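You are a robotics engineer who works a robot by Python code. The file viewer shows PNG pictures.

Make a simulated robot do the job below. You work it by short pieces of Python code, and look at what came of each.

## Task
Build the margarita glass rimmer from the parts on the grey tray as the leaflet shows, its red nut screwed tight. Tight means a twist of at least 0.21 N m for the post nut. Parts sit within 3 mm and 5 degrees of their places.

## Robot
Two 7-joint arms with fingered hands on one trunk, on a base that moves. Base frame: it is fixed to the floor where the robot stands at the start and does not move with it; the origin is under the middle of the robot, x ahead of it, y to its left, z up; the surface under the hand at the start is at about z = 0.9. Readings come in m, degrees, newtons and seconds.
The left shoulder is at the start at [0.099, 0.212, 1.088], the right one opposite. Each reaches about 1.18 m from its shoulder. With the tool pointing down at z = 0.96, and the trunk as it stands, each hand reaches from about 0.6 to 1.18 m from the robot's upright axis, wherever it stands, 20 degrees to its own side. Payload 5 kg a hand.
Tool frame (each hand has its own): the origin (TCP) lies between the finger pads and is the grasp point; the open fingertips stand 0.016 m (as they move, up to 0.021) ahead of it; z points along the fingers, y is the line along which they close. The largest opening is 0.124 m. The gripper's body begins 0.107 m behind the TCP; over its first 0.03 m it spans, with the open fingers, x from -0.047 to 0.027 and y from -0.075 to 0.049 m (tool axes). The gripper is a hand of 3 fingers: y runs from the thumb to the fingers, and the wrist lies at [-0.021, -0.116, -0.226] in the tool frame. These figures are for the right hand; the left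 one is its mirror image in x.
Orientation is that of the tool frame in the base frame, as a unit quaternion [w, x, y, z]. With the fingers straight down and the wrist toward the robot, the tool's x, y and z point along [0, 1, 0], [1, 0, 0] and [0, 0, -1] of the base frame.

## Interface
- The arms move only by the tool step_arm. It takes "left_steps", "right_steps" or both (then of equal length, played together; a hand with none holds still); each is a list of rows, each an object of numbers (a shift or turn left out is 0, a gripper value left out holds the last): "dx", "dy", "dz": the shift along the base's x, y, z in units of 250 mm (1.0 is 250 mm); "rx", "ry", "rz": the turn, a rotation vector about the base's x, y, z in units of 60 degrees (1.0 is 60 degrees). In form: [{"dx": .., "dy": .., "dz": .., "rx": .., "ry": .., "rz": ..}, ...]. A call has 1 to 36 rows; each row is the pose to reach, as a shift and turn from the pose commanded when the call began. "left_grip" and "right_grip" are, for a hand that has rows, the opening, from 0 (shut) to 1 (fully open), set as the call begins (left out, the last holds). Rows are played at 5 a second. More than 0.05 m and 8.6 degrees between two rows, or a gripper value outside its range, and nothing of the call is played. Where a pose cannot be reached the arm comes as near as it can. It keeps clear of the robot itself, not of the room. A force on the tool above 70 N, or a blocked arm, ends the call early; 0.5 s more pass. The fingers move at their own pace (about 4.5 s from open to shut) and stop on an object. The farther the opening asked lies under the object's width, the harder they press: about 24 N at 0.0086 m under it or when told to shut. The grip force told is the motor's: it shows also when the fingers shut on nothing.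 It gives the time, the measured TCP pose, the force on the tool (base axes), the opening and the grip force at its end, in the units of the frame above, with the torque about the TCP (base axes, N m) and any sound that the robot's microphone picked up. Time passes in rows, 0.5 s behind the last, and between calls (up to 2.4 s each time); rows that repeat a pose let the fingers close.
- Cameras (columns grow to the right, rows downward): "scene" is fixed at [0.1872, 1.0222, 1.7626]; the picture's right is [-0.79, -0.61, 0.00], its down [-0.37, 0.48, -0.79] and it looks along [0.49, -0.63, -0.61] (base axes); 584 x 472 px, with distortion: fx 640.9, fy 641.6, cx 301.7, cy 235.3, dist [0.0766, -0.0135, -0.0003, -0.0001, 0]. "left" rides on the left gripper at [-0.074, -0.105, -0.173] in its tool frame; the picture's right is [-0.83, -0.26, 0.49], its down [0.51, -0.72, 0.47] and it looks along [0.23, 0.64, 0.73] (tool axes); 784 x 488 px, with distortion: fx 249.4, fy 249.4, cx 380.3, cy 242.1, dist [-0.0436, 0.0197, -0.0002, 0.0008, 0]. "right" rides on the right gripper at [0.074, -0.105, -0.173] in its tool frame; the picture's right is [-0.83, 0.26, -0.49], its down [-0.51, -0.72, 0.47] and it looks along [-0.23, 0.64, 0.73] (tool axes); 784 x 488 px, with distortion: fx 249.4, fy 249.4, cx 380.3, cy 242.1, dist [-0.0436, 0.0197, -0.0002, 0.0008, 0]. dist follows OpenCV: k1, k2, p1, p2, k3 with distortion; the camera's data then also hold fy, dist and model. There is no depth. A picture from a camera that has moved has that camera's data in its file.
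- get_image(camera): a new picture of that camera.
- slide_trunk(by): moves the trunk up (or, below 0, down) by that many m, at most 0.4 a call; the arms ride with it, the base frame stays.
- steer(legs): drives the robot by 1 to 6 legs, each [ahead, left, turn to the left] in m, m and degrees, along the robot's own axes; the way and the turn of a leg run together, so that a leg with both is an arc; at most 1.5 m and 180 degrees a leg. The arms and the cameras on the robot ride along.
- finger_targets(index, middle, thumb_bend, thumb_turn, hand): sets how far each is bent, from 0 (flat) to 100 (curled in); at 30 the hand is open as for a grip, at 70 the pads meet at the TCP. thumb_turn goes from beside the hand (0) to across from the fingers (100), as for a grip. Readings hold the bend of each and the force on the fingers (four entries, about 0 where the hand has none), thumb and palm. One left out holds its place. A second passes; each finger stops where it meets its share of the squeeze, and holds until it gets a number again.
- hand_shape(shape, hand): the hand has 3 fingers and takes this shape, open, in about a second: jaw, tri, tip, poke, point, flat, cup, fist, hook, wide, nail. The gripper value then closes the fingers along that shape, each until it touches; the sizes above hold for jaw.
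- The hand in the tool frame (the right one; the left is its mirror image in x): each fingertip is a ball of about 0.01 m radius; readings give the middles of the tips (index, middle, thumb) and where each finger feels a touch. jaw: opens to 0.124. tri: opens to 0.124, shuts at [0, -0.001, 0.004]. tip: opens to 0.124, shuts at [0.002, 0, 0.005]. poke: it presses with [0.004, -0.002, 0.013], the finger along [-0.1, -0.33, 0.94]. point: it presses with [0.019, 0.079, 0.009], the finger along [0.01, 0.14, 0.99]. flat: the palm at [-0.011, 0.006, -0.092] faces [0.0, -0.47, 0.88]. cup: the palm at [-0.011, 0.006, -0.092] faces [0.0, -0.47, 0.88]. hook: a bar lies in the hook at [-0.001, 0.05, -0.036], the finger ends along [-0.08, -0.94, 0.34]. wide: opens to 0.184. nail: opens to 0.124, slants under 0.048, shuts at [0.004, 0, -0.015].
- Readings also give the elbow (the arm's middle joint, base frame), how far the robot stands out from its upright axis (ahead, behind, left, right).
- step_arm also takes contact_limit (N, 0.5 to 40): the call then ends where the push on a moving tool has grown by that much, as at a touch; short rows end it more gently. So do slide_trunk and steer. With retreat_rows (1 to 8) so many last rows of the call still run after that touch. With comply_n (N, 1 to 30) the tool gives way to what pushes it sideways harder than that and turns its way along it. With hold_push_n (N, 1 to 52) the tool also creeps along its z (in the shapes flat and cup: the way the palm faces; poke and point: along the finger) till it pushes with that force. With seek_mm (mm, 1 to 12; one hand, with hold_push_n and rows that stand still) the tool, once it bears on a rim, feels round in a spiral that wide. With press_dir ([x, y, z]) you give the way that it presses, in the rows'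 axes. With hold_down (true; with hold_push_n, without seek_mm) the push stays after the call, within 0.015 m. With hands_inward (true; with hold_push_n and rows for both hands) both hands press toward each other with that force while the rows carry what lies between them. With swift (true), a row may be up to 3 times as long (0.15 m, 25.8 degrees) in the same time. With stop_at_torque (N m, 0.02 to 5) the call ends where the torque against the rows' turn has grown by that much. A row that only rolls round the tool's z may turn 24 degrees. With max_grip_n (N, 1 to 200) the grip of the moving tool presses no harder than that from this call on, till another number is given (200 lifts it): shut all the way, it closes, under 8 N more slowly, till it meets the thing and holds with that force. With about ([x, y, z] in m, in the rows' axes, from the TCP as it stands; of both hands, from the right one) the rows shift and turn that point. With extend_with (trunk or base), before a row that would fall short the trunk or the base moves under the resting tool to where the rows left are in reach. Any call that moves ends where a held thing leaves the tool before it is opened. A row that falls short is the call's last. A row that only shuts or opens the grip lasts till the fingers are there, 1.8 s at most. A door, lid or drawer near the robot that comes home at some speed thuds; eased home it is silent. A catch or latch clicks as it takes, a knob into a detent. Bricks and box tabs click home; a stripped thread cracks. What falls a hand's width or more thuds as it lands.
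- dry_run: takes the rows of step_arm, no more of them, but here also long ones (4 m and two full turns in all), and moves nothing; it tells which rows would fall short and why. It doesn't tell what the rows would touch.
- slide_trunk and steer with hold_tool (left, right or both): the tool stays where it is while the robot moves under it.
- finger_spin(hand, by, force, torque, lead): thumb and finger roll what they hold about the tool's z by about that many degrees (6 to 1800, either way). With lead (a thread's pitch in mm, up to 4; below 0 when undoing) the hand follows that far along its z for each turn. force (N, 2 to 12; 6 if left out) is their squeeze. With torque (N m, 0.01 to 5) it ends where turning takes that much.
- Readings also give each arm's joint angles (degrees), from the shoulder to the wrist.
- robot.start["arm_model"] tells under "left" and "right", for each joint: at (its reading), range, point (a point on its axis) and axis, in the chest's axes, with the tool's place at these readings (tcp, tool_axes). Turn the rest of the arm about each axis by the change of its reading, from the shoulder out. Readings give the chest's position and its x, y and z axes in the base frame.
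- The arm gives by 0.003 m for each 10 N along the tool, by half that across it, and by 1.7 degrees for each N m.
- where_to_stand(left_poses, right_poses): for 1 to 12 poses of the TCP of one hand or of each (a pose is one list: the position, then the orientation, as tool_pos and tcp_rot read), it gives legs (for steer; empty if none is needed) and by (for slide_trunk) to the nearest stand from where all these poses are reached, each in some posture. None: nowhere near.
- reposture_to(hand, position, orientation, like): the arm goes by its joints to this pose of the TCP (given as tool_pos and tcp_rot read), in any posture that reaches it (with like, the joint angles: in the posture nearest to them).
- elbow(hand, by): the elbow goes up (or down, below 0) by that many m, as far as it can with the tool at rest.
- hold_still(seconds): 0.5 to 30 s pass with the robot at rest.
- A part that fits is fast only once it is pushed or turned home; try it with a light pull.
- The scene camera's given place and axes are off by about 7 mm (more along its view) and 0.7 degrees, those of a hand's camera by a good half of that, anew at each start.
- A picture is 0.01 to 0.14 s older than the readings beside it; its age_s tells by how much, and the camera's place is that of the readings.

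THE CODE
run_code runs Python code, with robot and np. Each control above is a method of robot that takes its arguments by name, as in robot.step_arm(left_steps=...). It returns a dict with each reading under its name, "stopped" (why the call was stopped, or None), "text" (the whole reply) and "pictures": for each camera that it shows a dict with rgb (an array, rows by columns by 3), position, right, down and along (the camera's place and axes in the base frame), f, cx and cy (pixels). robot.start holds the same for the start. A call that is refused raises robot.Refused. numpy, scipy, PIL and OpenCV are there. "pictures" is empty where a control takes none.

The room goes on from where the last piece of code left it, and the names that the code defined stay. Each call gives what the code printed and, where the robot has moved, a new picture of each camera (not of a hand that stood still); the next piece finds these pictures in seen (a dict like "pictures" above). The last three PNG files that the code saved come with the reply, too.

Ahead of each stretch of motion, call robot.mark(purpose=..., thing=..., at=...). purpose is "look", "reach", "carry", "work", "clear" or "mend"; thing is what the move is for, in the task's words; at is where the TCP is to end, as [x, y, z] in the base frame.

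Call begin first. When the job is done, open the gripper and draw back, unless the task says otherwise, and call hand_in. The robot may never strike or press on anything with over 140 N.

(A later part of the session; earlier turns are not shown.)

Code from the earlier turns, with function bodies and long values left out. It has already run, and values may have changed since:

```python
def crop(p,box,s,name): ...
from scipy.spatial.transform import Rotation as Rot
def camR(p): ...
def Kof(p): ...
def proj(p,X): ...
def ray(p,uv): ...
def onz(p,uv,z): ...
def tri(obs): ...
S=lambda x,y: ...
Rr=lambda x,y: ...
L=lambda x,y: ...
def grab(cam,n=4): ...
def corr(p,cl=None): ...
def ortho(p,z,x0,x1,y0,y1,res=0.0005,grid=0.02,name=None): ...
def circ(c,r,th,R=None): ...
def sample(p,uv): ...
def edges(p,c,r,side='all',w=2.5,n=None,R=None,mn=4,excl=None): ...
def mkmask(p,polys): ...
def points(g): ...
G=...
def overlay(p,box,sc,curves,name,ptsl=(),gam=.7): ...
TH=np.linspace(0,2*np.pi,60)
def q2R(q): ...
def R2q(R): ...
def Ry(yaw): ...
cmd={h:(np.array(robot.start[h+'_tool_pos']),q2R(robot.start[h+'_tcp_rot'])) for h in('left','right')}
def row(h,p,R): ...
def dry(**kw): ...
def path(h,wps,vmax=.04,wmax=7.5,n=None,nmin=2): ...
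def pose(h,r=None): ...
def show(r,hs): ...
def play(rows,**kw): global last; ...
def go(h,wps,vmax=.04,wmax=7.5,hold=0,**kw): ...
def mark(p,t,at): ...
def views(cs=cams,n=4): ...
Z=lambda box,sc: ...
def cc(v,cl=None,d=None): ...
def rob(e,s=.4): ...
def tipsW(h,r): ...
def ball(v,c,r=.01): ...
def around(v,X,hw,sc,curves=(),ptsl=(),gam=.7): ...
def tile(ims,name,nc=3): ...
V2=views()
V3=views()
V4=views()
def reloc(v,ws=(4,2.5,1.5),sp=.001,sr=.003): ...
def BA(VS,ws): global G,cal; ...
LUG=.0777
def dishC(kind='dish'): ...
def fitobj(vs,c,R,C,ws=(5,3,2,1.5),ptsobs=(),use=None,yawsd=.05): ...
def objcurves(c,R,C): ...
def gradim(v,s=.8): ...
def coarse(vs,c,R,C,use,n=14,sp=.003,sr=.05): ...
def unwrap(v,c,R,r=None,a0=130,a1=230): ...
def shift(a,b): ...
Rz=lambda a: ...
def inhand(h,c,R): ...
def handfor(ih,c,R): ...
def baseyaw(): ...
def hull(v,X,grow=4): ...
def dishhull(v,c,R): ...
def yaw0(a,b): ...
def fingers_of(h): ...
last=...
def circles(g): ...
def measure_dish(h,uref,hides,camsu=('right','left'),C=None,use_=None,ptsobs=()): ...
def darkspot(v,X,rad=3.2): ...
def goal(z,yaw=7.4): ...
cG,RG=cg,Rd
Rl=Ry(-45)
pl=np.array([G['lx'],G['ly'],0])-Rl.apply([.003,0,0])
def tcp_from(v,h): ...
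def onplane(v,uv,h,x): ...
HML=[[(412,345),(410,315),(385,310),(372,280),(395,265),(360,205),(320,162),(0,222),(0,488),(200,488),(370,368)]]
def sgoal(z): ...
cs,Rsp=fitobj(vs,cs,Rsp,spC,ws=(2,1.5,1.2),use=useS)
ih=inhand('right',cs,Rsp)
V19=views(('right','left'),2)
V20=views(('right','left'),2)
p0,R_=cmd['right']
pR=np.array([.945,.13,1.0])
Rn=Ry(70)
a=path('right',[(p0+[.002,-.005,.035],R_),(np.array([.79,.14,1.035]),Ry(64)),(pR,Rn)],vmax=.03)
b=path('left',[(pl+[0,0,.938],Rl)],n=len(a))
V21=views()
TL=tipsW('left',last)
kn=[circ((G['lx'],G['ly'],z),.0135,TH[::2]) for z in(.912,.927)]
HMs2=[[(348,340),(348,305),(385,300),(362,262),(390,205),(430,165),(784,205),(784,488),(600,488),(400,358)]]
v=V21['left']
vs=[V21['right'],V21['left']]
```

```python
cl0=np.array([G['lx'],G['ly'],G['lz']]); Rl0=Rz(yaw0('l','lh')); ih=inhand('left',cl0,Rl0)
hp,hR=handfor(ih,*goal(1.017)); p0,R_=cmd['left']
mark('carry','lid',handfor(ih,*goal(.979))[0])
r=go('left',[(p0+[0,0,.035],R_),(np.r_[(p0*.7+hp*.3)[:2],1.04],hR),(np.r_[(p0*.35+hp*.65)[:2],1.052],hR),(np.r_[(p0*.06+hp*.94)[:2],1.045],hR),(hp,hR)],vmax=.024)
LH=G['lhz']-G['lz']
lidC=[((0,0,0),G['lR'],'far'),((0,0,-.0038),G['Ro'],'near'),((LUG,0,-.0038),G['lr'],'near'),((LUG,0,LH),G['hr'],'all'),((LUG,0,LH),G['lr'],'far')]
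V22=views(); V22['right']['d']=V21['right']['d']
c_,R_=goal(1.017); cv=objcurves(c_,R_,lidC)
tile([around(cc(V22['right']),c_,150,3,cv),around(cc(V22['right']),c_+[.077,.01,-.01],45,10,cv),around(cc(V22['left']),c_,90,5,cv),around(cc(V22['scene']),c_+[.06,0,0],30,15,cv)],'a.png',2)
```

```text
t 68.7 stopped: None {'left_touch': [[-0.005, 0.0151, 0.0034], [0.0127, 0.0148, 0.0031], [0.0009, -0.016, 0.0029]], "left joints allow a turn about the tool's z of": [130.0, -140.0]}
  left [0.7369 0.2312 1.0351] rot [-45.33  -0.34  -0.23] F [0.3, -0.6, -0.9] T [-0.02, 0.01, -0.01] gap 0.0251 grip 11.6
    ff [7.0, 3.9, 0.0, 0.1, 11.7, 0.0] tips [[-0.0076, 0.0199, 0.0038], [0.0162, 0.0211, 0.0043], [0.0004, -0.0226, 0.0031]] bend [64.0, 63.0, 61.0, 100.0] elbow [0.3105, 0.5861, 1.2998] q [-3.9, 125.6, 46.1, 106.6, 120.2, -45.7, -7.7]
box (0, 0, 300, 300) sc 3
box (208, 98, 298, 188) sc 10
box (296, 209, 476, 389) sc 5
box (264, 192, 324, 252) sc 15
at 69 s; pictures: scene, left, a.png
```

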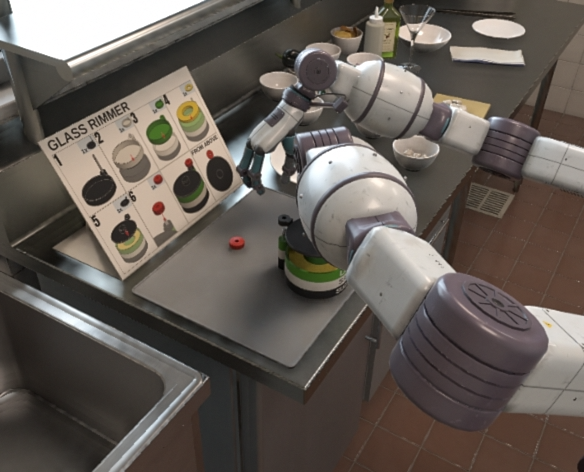

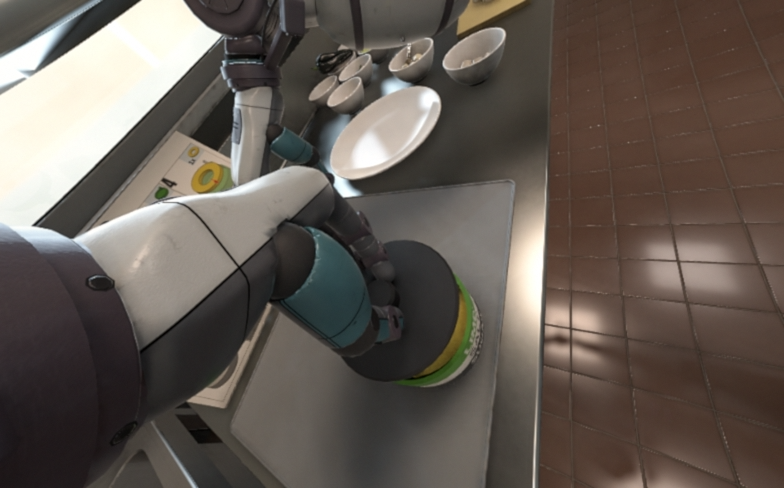

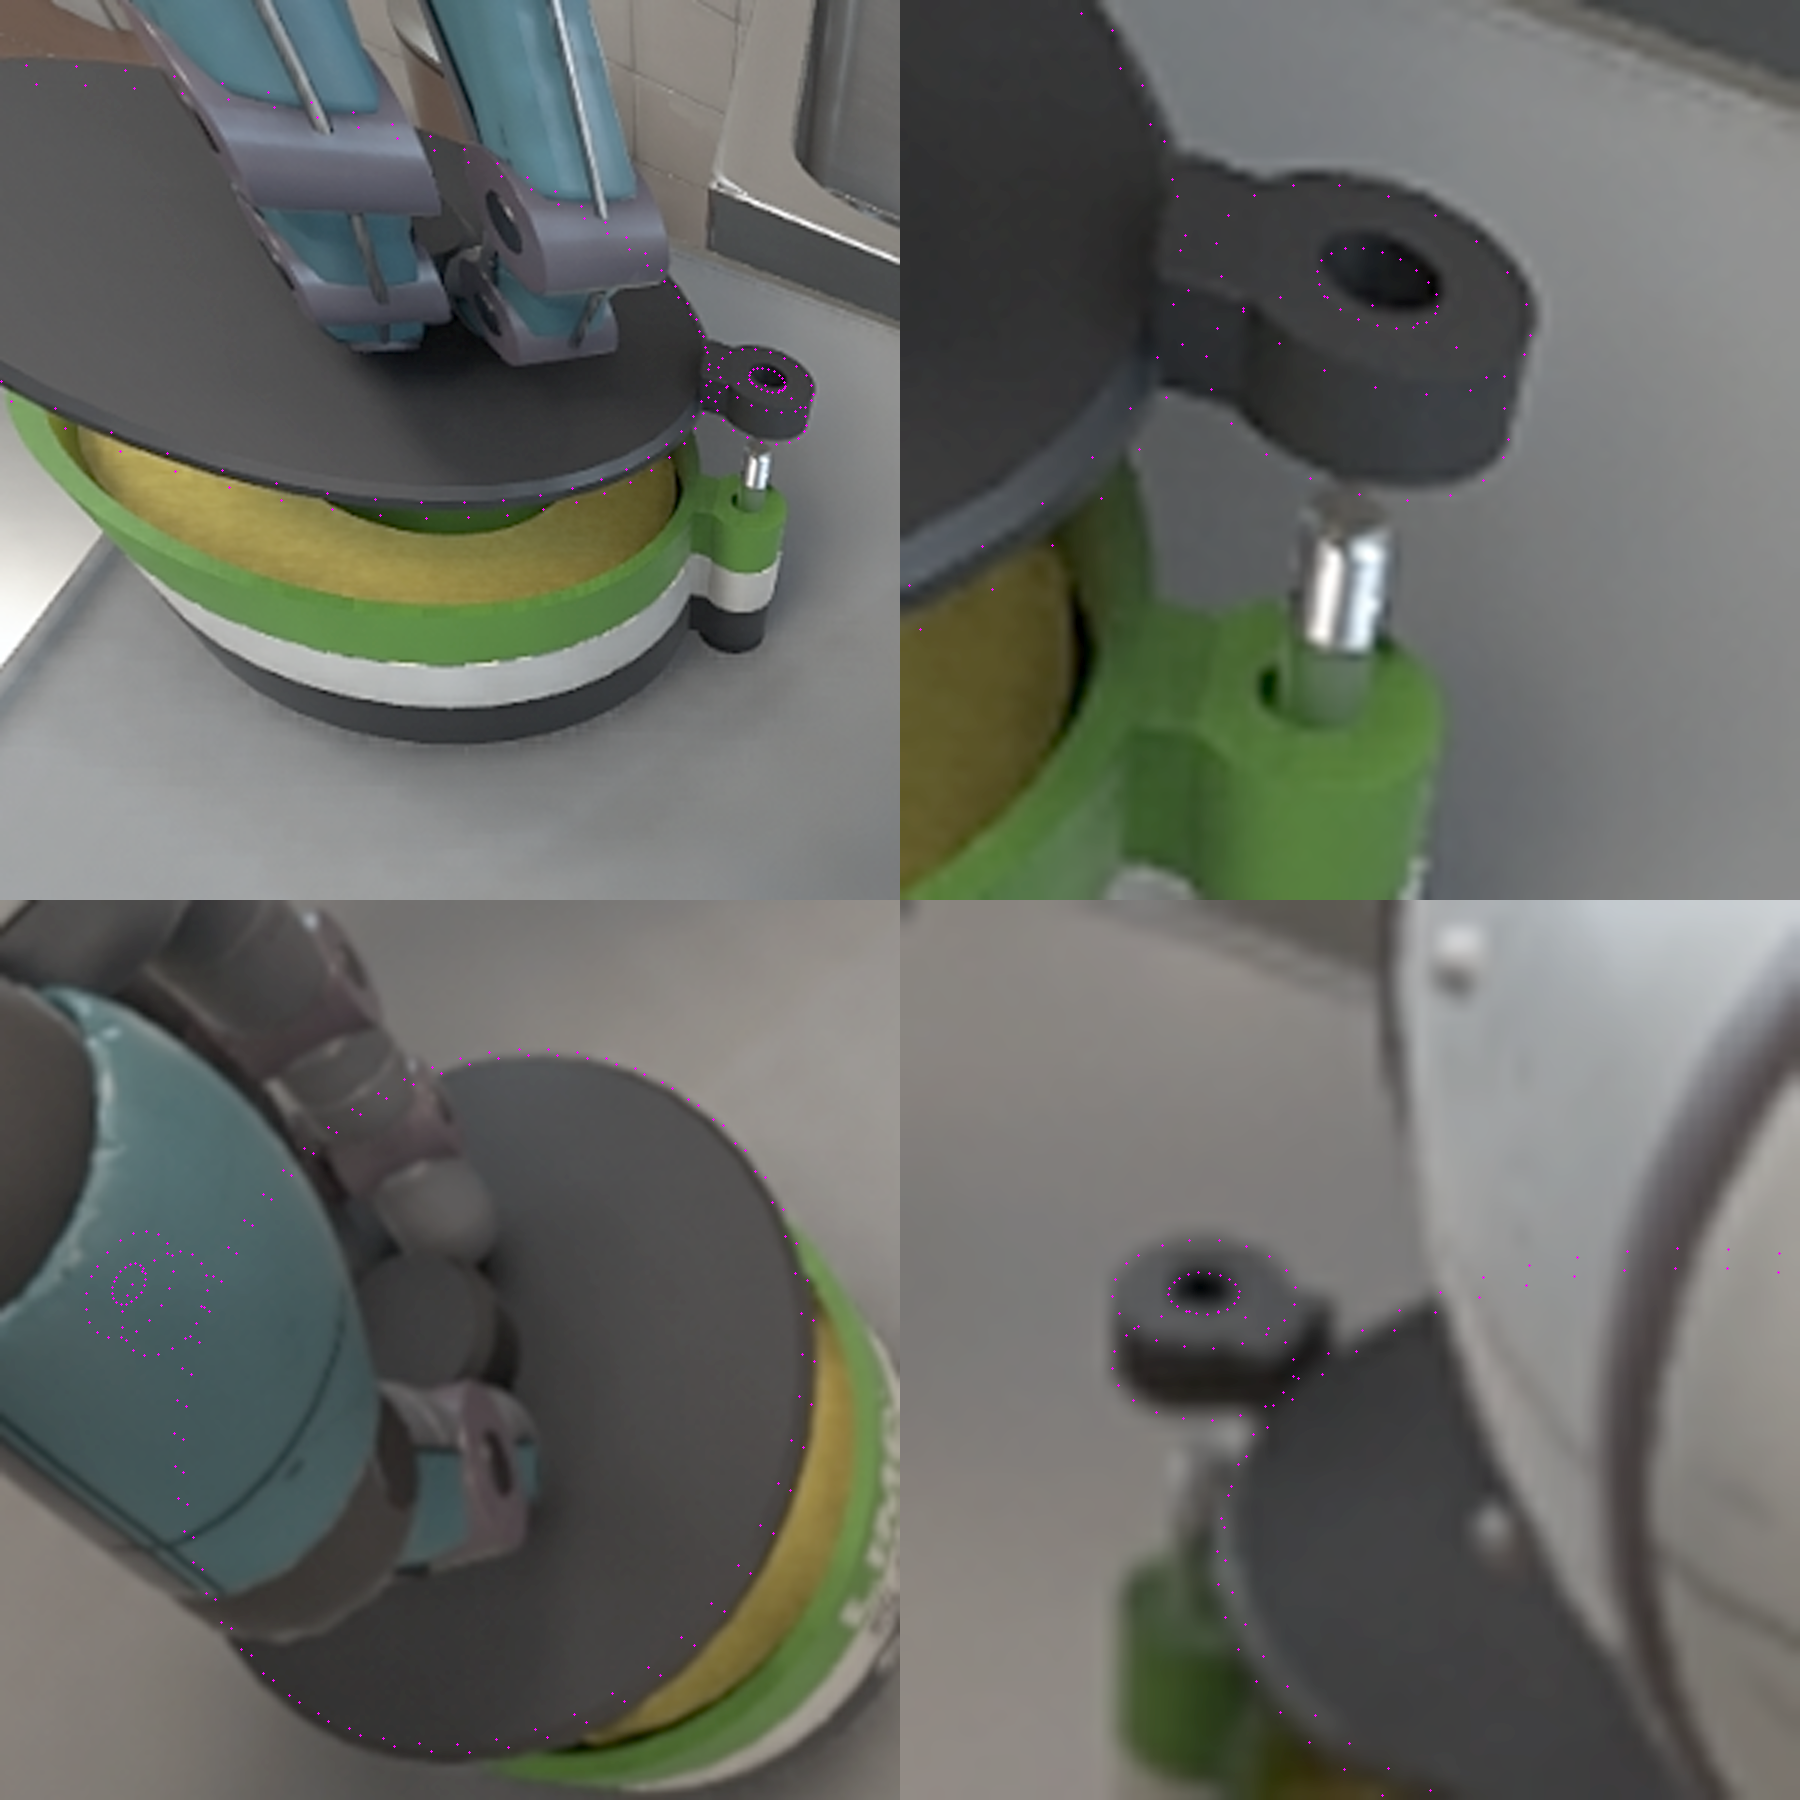

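```python
uR=Z((208,98),10)(1381-900,271); uS,_=darkspot(V22['scene'],(G['px'],G['py'],1.017+LH))
hole,res=tri([(cc(V22['right']),uR),(cc(V22['scene']),uS-[.1,-.1])]); print(hole,res)
mkmask(V22['right'],HMs2+[[(35,0),(200,0),(228,70),(226,98),(208,125),(110,122),(75,70)]]); mkmask(V22['left'],HML); mkmask(V22['scene'],[[(295,150),(298,220),(315,255),(345,272),(420,272),(420,150)]])
useL={'right':[0,3,4],'scene':[0,4],'left':[0]}
lidC2=lidC[:1]+[((0,0,-.0025),G['Ro'],'near')]+lidC[2:]
useL={'right':[0,1,3,4],'scene':[0,1,4],'left':[0,1]}
cl_,Rl_=fitobj(list(V22.values()),c_+[0,0,.0005],R_,lidC2,ws=(3,2,1.5),use=useL,ptsobs=[(V22['right'],np.array([LUG,0,LH]),uR,.3),(V22['scene'],np.array([LUG,0,LH]),uS,.3)])
h2=cl_+Rl_.apply([LUG,0,LH]); print(h2)
if np.linalg.norm(h2-hole)<.001 and np.linalg.norm(hole[:2]-[G['px'],G['py']])<.003:
    ih=inhand('left',cl_+(hole-h2)/2,Rl_)
    def lgoal(z): c,R=goal(z,7.2); return c+[-.0003,0,0],R
    r=play({'left':[handfor(ih,*lgoal(z)) for z in(1.014,1.010,1.0065,1.0045,1.0025,1.0005,.998,.995)]},contact_limit=2.0)
    V23=views(('right','scene'),2); V23['right']['d']=V21['right']['d']; cv=objcurves(*lgoal(.995),lidC2)
    tile([around(cc(V23['right']),lgoal(.995)[0]+[.077,.01,-.01],45,8,cv),around(cc(V23['right']),c_,150,3,cv)],'a.png',2)
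```

```text
[0.8173 0.2434 1.026 ] [array([-0.,  0.]), array([-0., -0.])]
obj [0.7402 0.2336 1.0176] [ 7.38 -0.13  0.74] hole [0.8172 0.2436 1.0179] sd [0.0001 0.0002 0.0002] [0.22 0.15 0.27] cost 12.4 139
[0.8172 0.2435 1.0257]
t 70.8 stopped: None {'left_touch': [[-0.006, 0.0129, 0.0037], [0.0119, 0.0139, 0.0031], [0.0008, -0.0161, 0.0038]], "left joints allow a turn about the tool's z of": [130.0, -150.0]}
  left [0.7391 0.2296 1.0111] rot [-45.84  -0.07  -1.08] F [0.3, 0.4, -0.4] T [-0.01, -0.02, 0.03] gap 0.0238 grip 12.0
    ff [6.0, 5.2, 0.1, 0.0, 11.8, 0.1] tips [[-0.0088, 0.0201, 0.0048], [0.0162, 0.0211, 0.0043], [0.0004, -0.0226, 0.0031]] bend [64.0, 63.0, 62.0, 100.0] elbow [0.3141, 0.5892, 1.2912] q [-5.8, 125.1, 45.7, 107.3, 119.5, -43.5, -8.3]
box (205, 115, 295, 205) sc 8
box (0, 0, 300, 300) sc 3
at 71 s; pictures: scene, left, a.png
```

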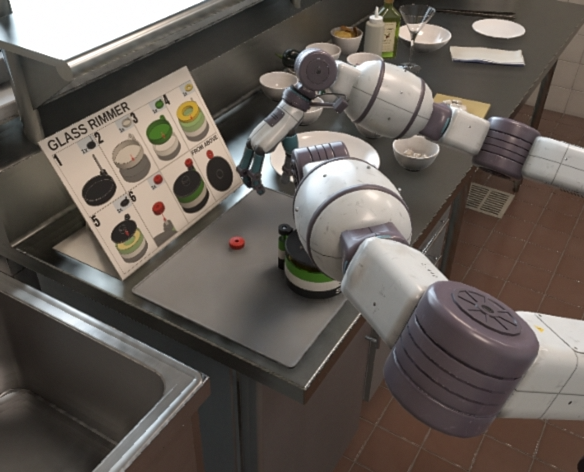

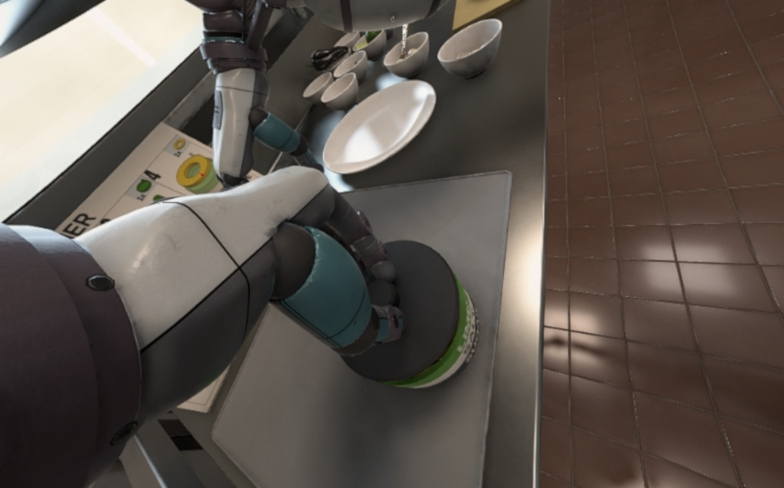

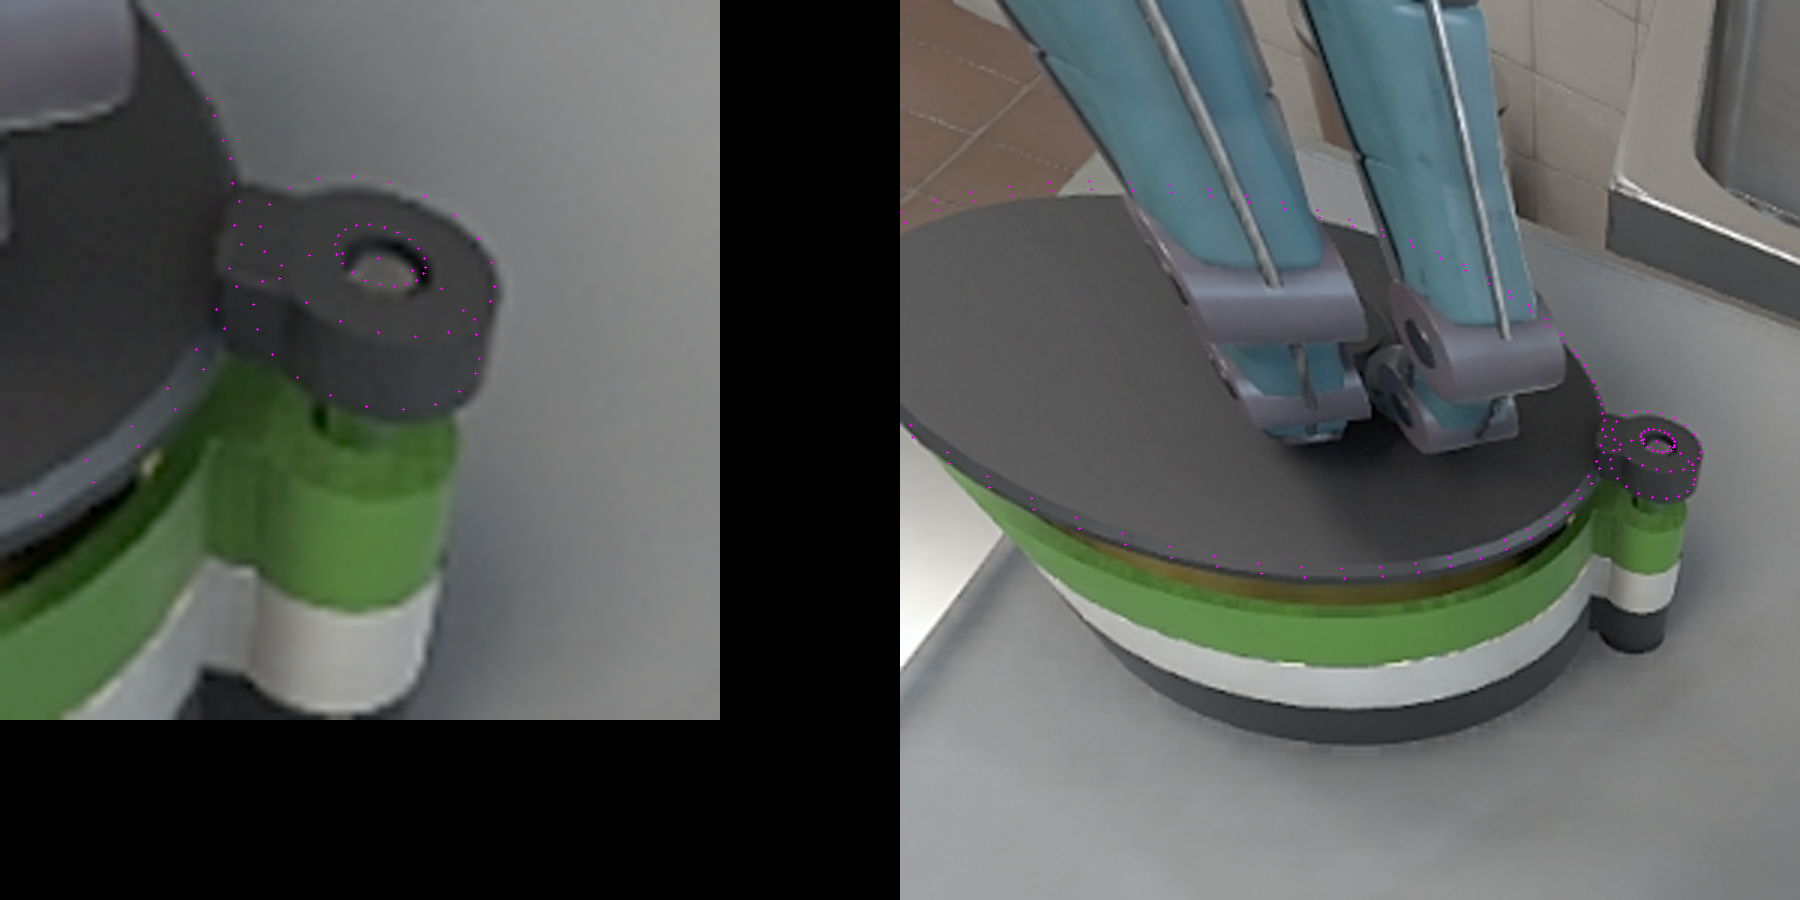

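```python
off=np.array([-.0006,.0005,0])
r=play({'left':[(p+off,R) for p,R in(handfor(ih,*lgoal(z)) for z in(.992,.989,.986,.9835,.9815,.980,.9785,.977))]},contact_limit=4.0)
V24=views(); V24['right']['d']=V21['right']['d']
mkmask(V24['right'],HMs2+[[(35,0),(200,0),(222,120),(220,150),(200,170),(115,170),(75,70)]]); mkmask(V24['scene'],[[(290,150),(295,225),(315,262),(345,280),(420,280),(420,150)]])
v=V24['left']; mkmask(v,HML)
cl_,Rl_=fitobj([V24['right'],V24['scene']],*lgoal(.979),lidC2,ws=(3,2,1.5),use=useL); cv=objcurves(cl_,Rl_,lidC2)
tile([around(cc(V24['right']),cl_+[.077,.01,-.01],45,10,cv),around(cc(V24['right']),c_,150,3,cv)],'a.png',2)
```

```text
t 73.0 stopped: stopped in row 8 (left hand): the force on the tool changed by as much as was asked; the commanded pose now lies on the row's line, as far along as the tool got {'left_touch': [[-0.0062, 0.0137, 0.0044], [0.0105, 0.0152, 0.0028], [-0.0005, -0.018, 0.0065]], "left joints allow a turn about the tool's z of": [140.0, -150.0], 'stopped in row 8 (left hand)': "the force on the tool changed by as much as was asked; the commanded pose now lies on the row's line, as far along as the tool got"}
  left [0.737  0.2302 0.9966] rot [-45.8    0.02  -0.87] F [-0.4, 0.3, 0.1] T [0.09, 0.12, -0.02] gap 0.0236 grip 12.2
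    ff [6.5, 5.2, 0.1, 0.0, 13.7, 0.0] tips [[-0.0088, 0.0201, 0.0048], [0.0162, 0.0211, 0.0043], [0.0004, -0.0226, 0.0031]] bend [63.0, 63.0, 62.0, 100.0] elbow [0.317, 0.5875, 1.2889] q [-5.8, 125.3, 44.0, 107.8, 119.4, -41.9, -8.6]
obj [0.7405 0.2331 0.9789] [7.22 0.19 0.05] hole [0.8176 0.2428 0.9786] sd [0.0002 0.0003 0.0003] [0.37 0.2  0.39] cost 10.4 124
box (204, 127, 294, 217) sc 10
box (0, 0, 300, 300) sc 3
at 73 s; pictures: scene, left, a.png
```

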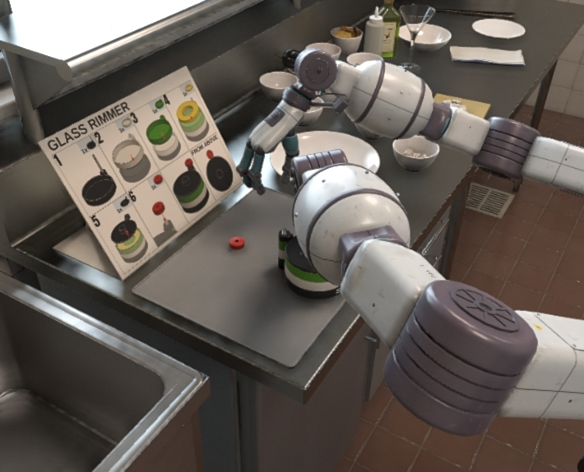

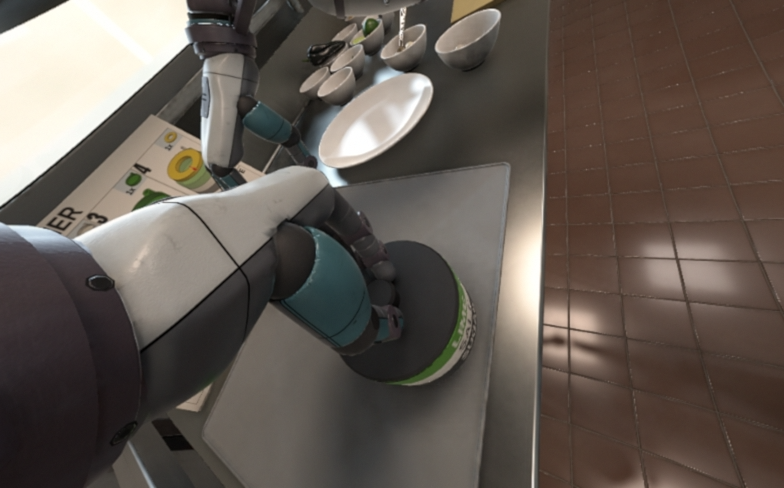

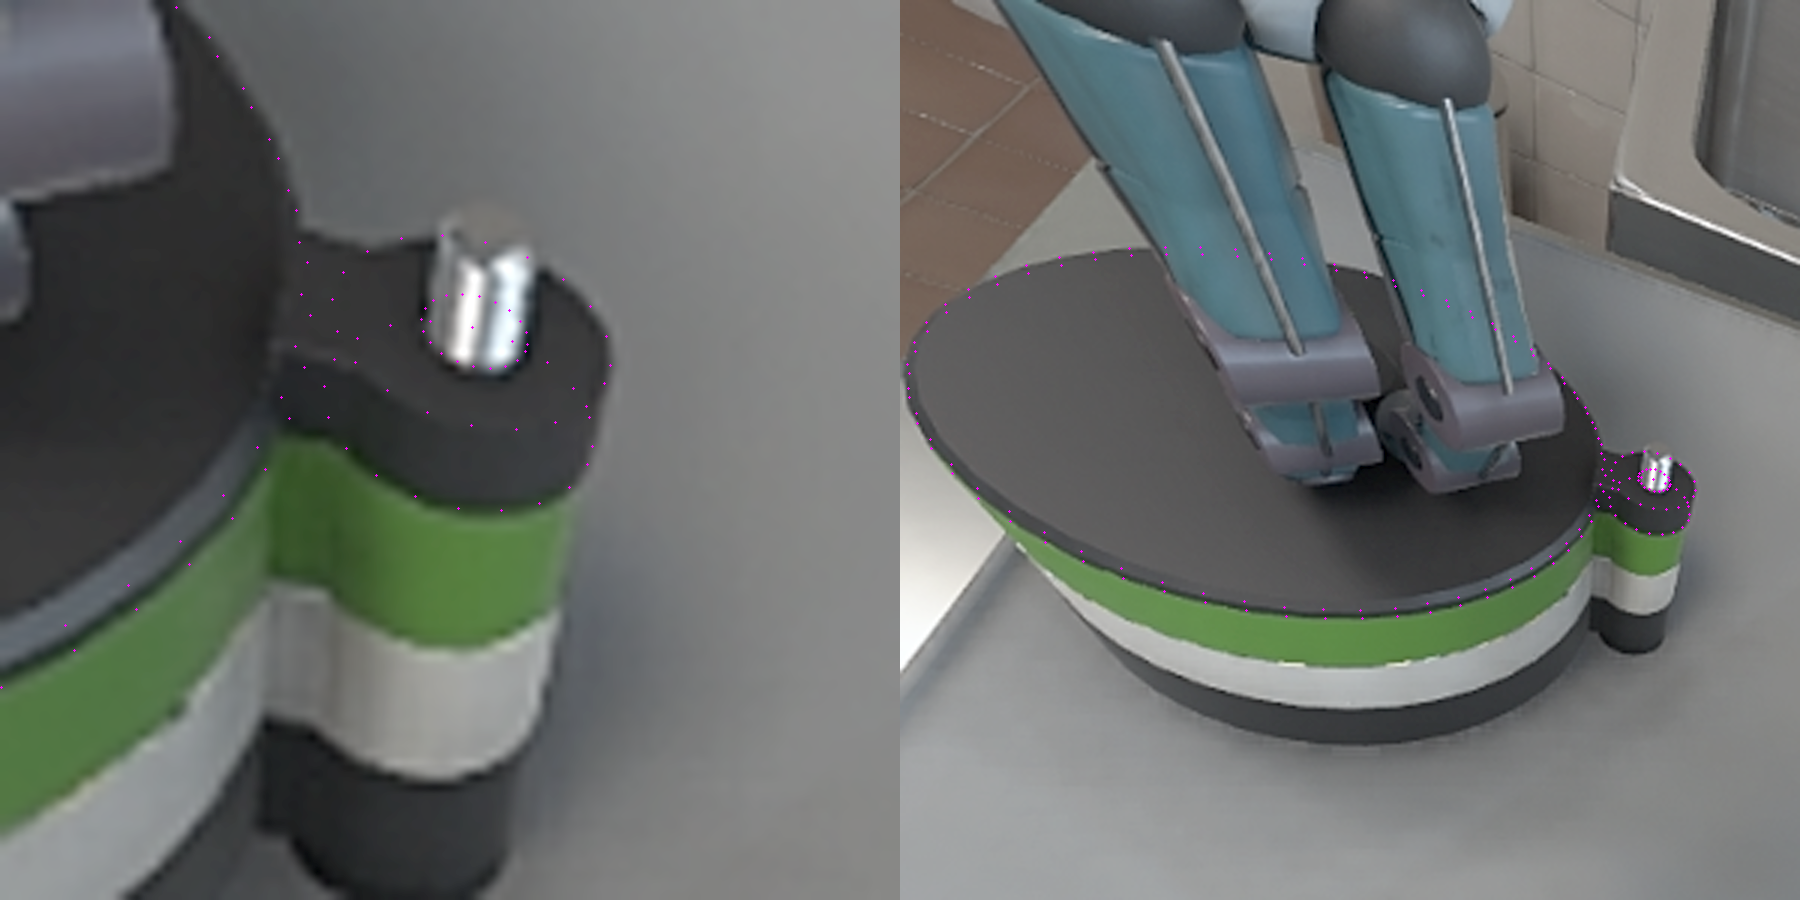

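```python
N=np.array([G['nx'],G['ny'],0]); nc=[circ(N+[0,0,z],.015,TH) for z in(.904,.909,.918)]
tile([around(cc(v),N+[0,0,.912],20,14,c_v) for c_v in([],nc) for v in(V2['right'],V21['right'],V21['left'])],'a.png',3)
tile([around(cc(v),(G['px'],G['py'],.993),20,14,gam=1.5) for v in(V2['right'],V3['right'],V4['right'])],'b.png',3)
def align(a,b):
    a=np.array(a,float)/np.linalg.norm(a); b=np.array(b,float); ax=np.cross(a,b); return Rot.from_rotvec(ax/np.linalg.norm(ax)*np.arccos(a@b))
for yaw in(-5,-10,-20):
    Rp=align(Ry(yaw).apply([-.01,.14,.99]),[0,0,-1])*Ry(yaw); tipP=np.array([.704,.262,.979]); pp=tipP-Rp.apply([-.019,.079,.009]); print(yaw,pp)
    r=dry(left=[(pp+[0,0,.04],Rp),(pp,Rp)])
for yaw in(55,70):
    r=dry(right=[(N+[0,0,.97],Ry(yaw)),(N+[0,0,.92],Ry(yaw)),(N+[0,0,1.03],Ry(yaw)),((.817,.243,1.03),Ry(90)),((.817,.243,1.0),Ry(90))],left=[(pp,Rp)]*5)
```

```text
box (327, 147, 367, 187) sc 14
box (318, 201, 358, 241) sc 14
box (399, 158, 439, 198) sc 14
box (327, 147, 367, 187) sc 14
box (318, 201, 358, 241) sc 14
box (399, 158, 439, 198) sc 14
box (217, 40, 257, 80) sc 14
box (218, 45, 258, 85) sc 14
box (214, 92, 254, 132) sc 14
-5 [0.629  0.2875 0.9992]
every row is in reach
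left fingertips at the last pose, as now bent (base frame): [[0.647, 0.277, 0.992], [0.651, 0.302, 0.994], [0.606, 0.29, 1.0]]
-10 [0.6315 0.2939 0.9992]
every row is in reach
left fingertips at the last pose, as now bent (base frame): [[0.649, 0.282, 0.992], [0.654, 0.306, 0.994], [0.609, 0.298, 1.0]]
-20 [0.6381 0.306  0.9992]
every row is in reach
left fingertips at the last pose, as now bent (base frame): [[0.653, 0.291, 0.992], [0.663, 0.314, 0.994], [0.616, 0.314, 1.0]]
every row is in reach
left fingertips at the last pose, as now bent (base frame): [[0.653, 0.291, 0.992], [0.663, 0.314, 0.994], [0.616, 0.314, 1.0]]
right fingertips at the last pose, as now bent (base frame): [[0.809, 0.275, 0.994], [0.833, 0.275, 0.994], [0.817, 0.21, 0.995]]
every row is in reach
left fingertips at the last pose, as now bent (base frame): [[0.653, 0.291, 0.992], [0.663, 0.314, 0.994], [0.616, 0.314, 1.0]]
right fingertips at the last pose, as now bent (base frame): [[0.809, 0.275, 0.994], [0.833, 0.275, 0.994], [0.817, 0.21, 0.995]]
at 73 s; pictures: scene, a.png, b.png
```

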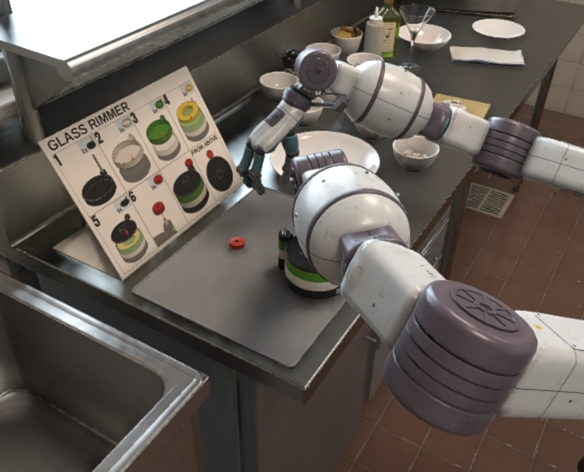

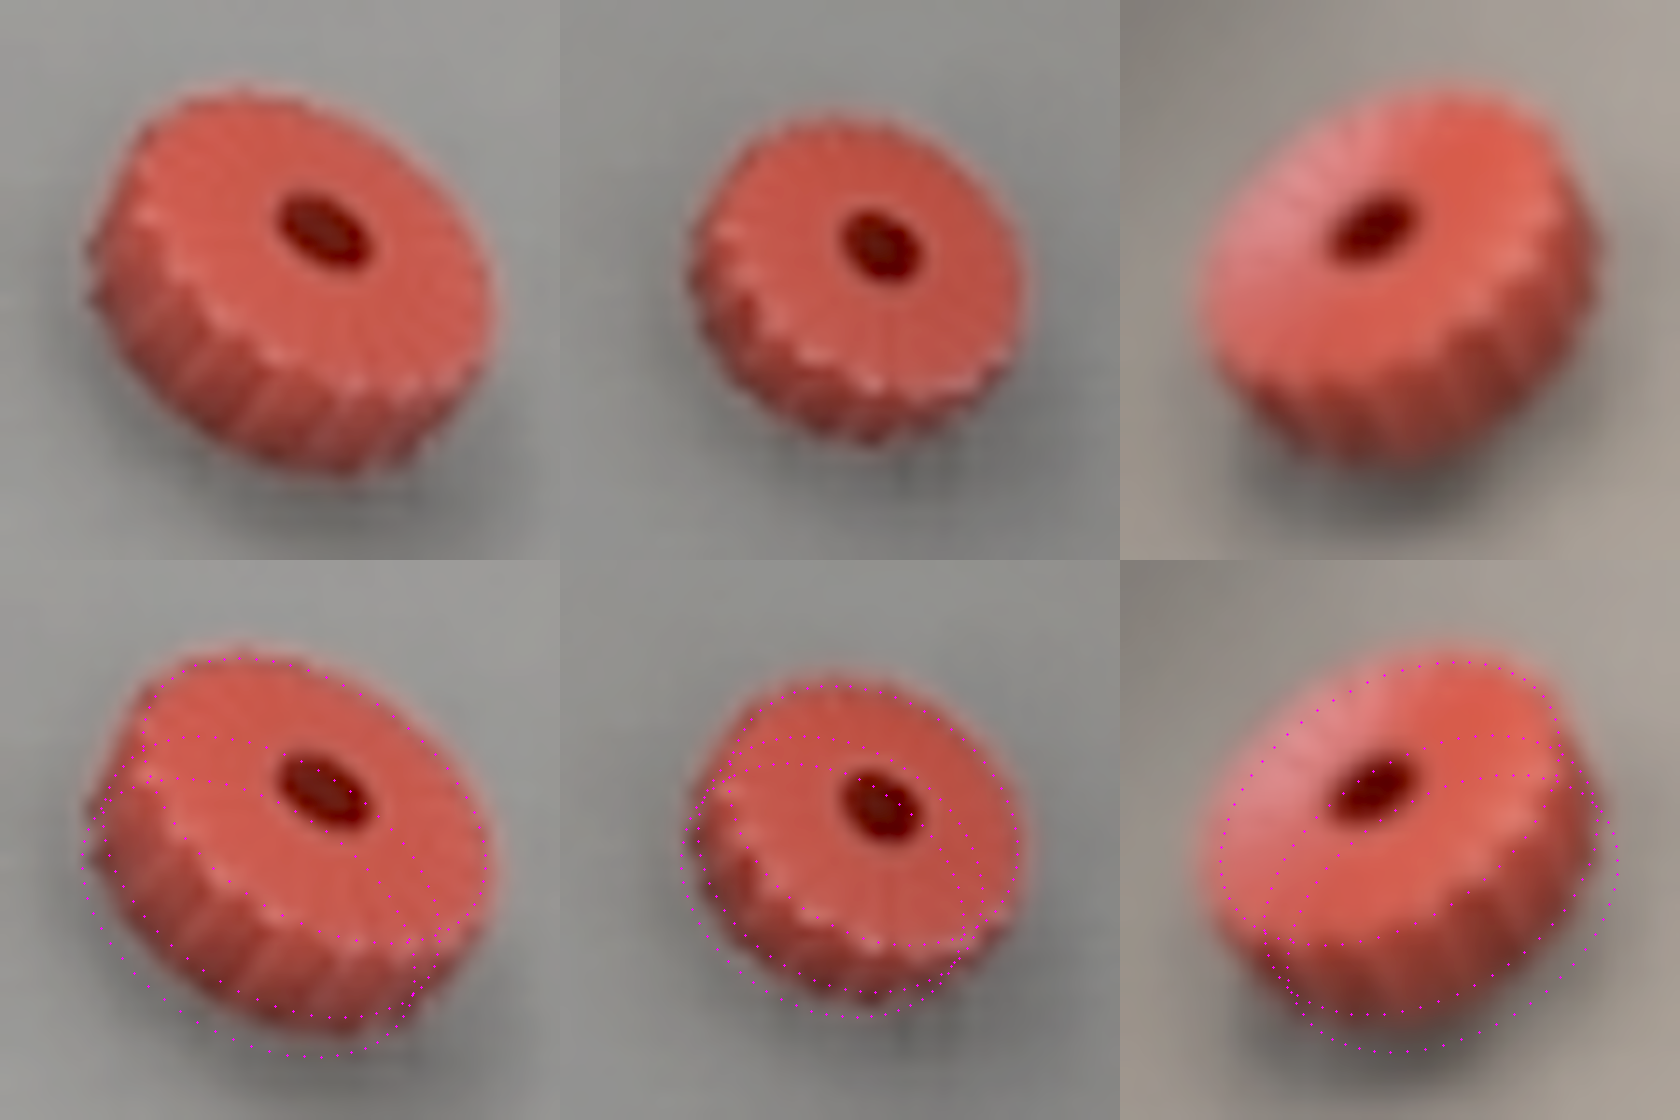

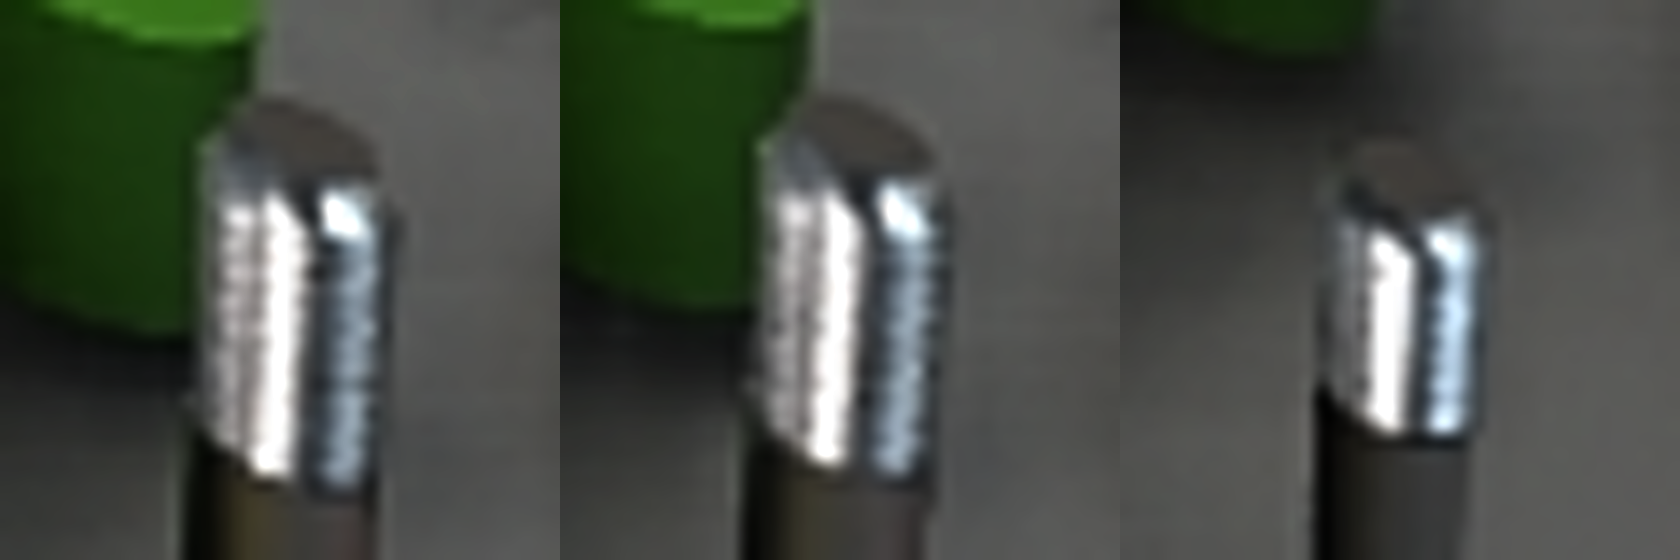

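```python
Rp=align(Ry(-10).apply([-.01,.14,.99]),[0,0,-1])*Ry(-10); pp=tipP-Rp.apply([-.019,.079,.009])
mark('clear','lid',pp+[0,0,.025])
r=play({'left':[cmd['left']]},left_grip=.22)
Rn=Ry(60); pn=N-Rn.apply([.002,0,0])
mark('reach','red nut',pn+[0,0,.92])
last=robot.hand_shape(shape='tip',hand='right')
p0,R_=cmd['left']
a=path('left',[(p0+[0,0,.028],R_),(pp+[0,0,.025],Rp)],n=15)
b=path('right',[(np.r_[(pn*.9+cmd['right'][0]*.1)[:2],.965],Rn),(pn+[0,0,.942],Rn)],n=15)
r=play({'left':a,'right':b},right_grip=.37)
V25=views(); T1=tipsW('right',last)
tile([around(cc(V25['right']),N+[0,0,.925],70,5,nc,T1),around(cc(V25['scene']),N+[0,0,.94],35,10,nc,T1)],'a.png',2)
```

```text
t 74.4 stopped: None {'left_mean force': [-0.05, 0.01, 0.54], 'left_touch': [None, None, [-0.0052, -0.0392, 0.0157]], 'right_mean force': [-0.06, -0.13, 0.06], "left joints allow a turn about the tool's z of": [140.0, -150.0]}
  left [0.737  0.2301 0.9968] rot [-45.7   -0.24  -0.89] F [0.5, 0.4, 0.4] T [-0.01, 0.01, -0.04] gap 0.042 grip 0.1
    ff [0.0, 0.0, 0.1, 0.1, 0.5, 0.0] tips [[-0.0091, 0.0289, 0.0045], [0.0164, 0.0292, 0.0051], [0.0002, -0.0341, 0.0034]] bend [57.0, 57.0, 57.0, 100.0] elbow [0.3137, 0.5872, 1.2907] q [-5.8, 125.2, 44.0, 107.9, 119.4, -41.7, -8.7]
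t 78.8 stopped: None {"left joints allow a turn about the tool's z of": [200.0, -140.0], "right joints allow a turn about the tool's z of": [100.0, -20.0]}
  left [0.6316 0.2949 1.0256] rot [-10.05   7.55   2.05] F [-0.4, -0.2, -0.2] T [-0.01, 0.0, 0.01] gap 0.0404 grip 0.0
    ff [0.0, 0.0, 0.0, 0.0, 0.0, 0.0] tips [[-0.0091, 0.0289, 0.0045], [0.0164, 0.0292, 0.0051], [0.0, -0.0307, 0.0044]] bend [57.0, 57.0, 57.0, 100.0] elbow [0.2081, 0.5904, 1.361] q [20.7, 126.1, 23.3, 123.3, 102.2, -51.5, 40.4]
  right [0.9344 0.2567 0.9409] rot [60.34 -0.16 -0.28] F [0.7, -0.2, 0.6] T [-0.01, -0.03, 0.02] gap 0.0465 grip 0.0
    ff [0.0, 0.0, 0.0, 0.0, 0.0, 0.1] tips [[0.0011, 0.0317, 0.0045], [-0.0127, -0.0036, -0.0573], [-0.0001, -0.0328, 0.0034]] bend [55.0, 93.0, 55.0, 100.0] elbow [0.5764, -0.1486, 1.0942] q [126.2, -3.3, -75.9, 44.9, 88.5, -64.0, -14.3]
box (298, 224, 438, 364) sc 5
box (201, 198, 271, 268) sc 10
at 79 s; pictures: scene, right, left, a.png
```

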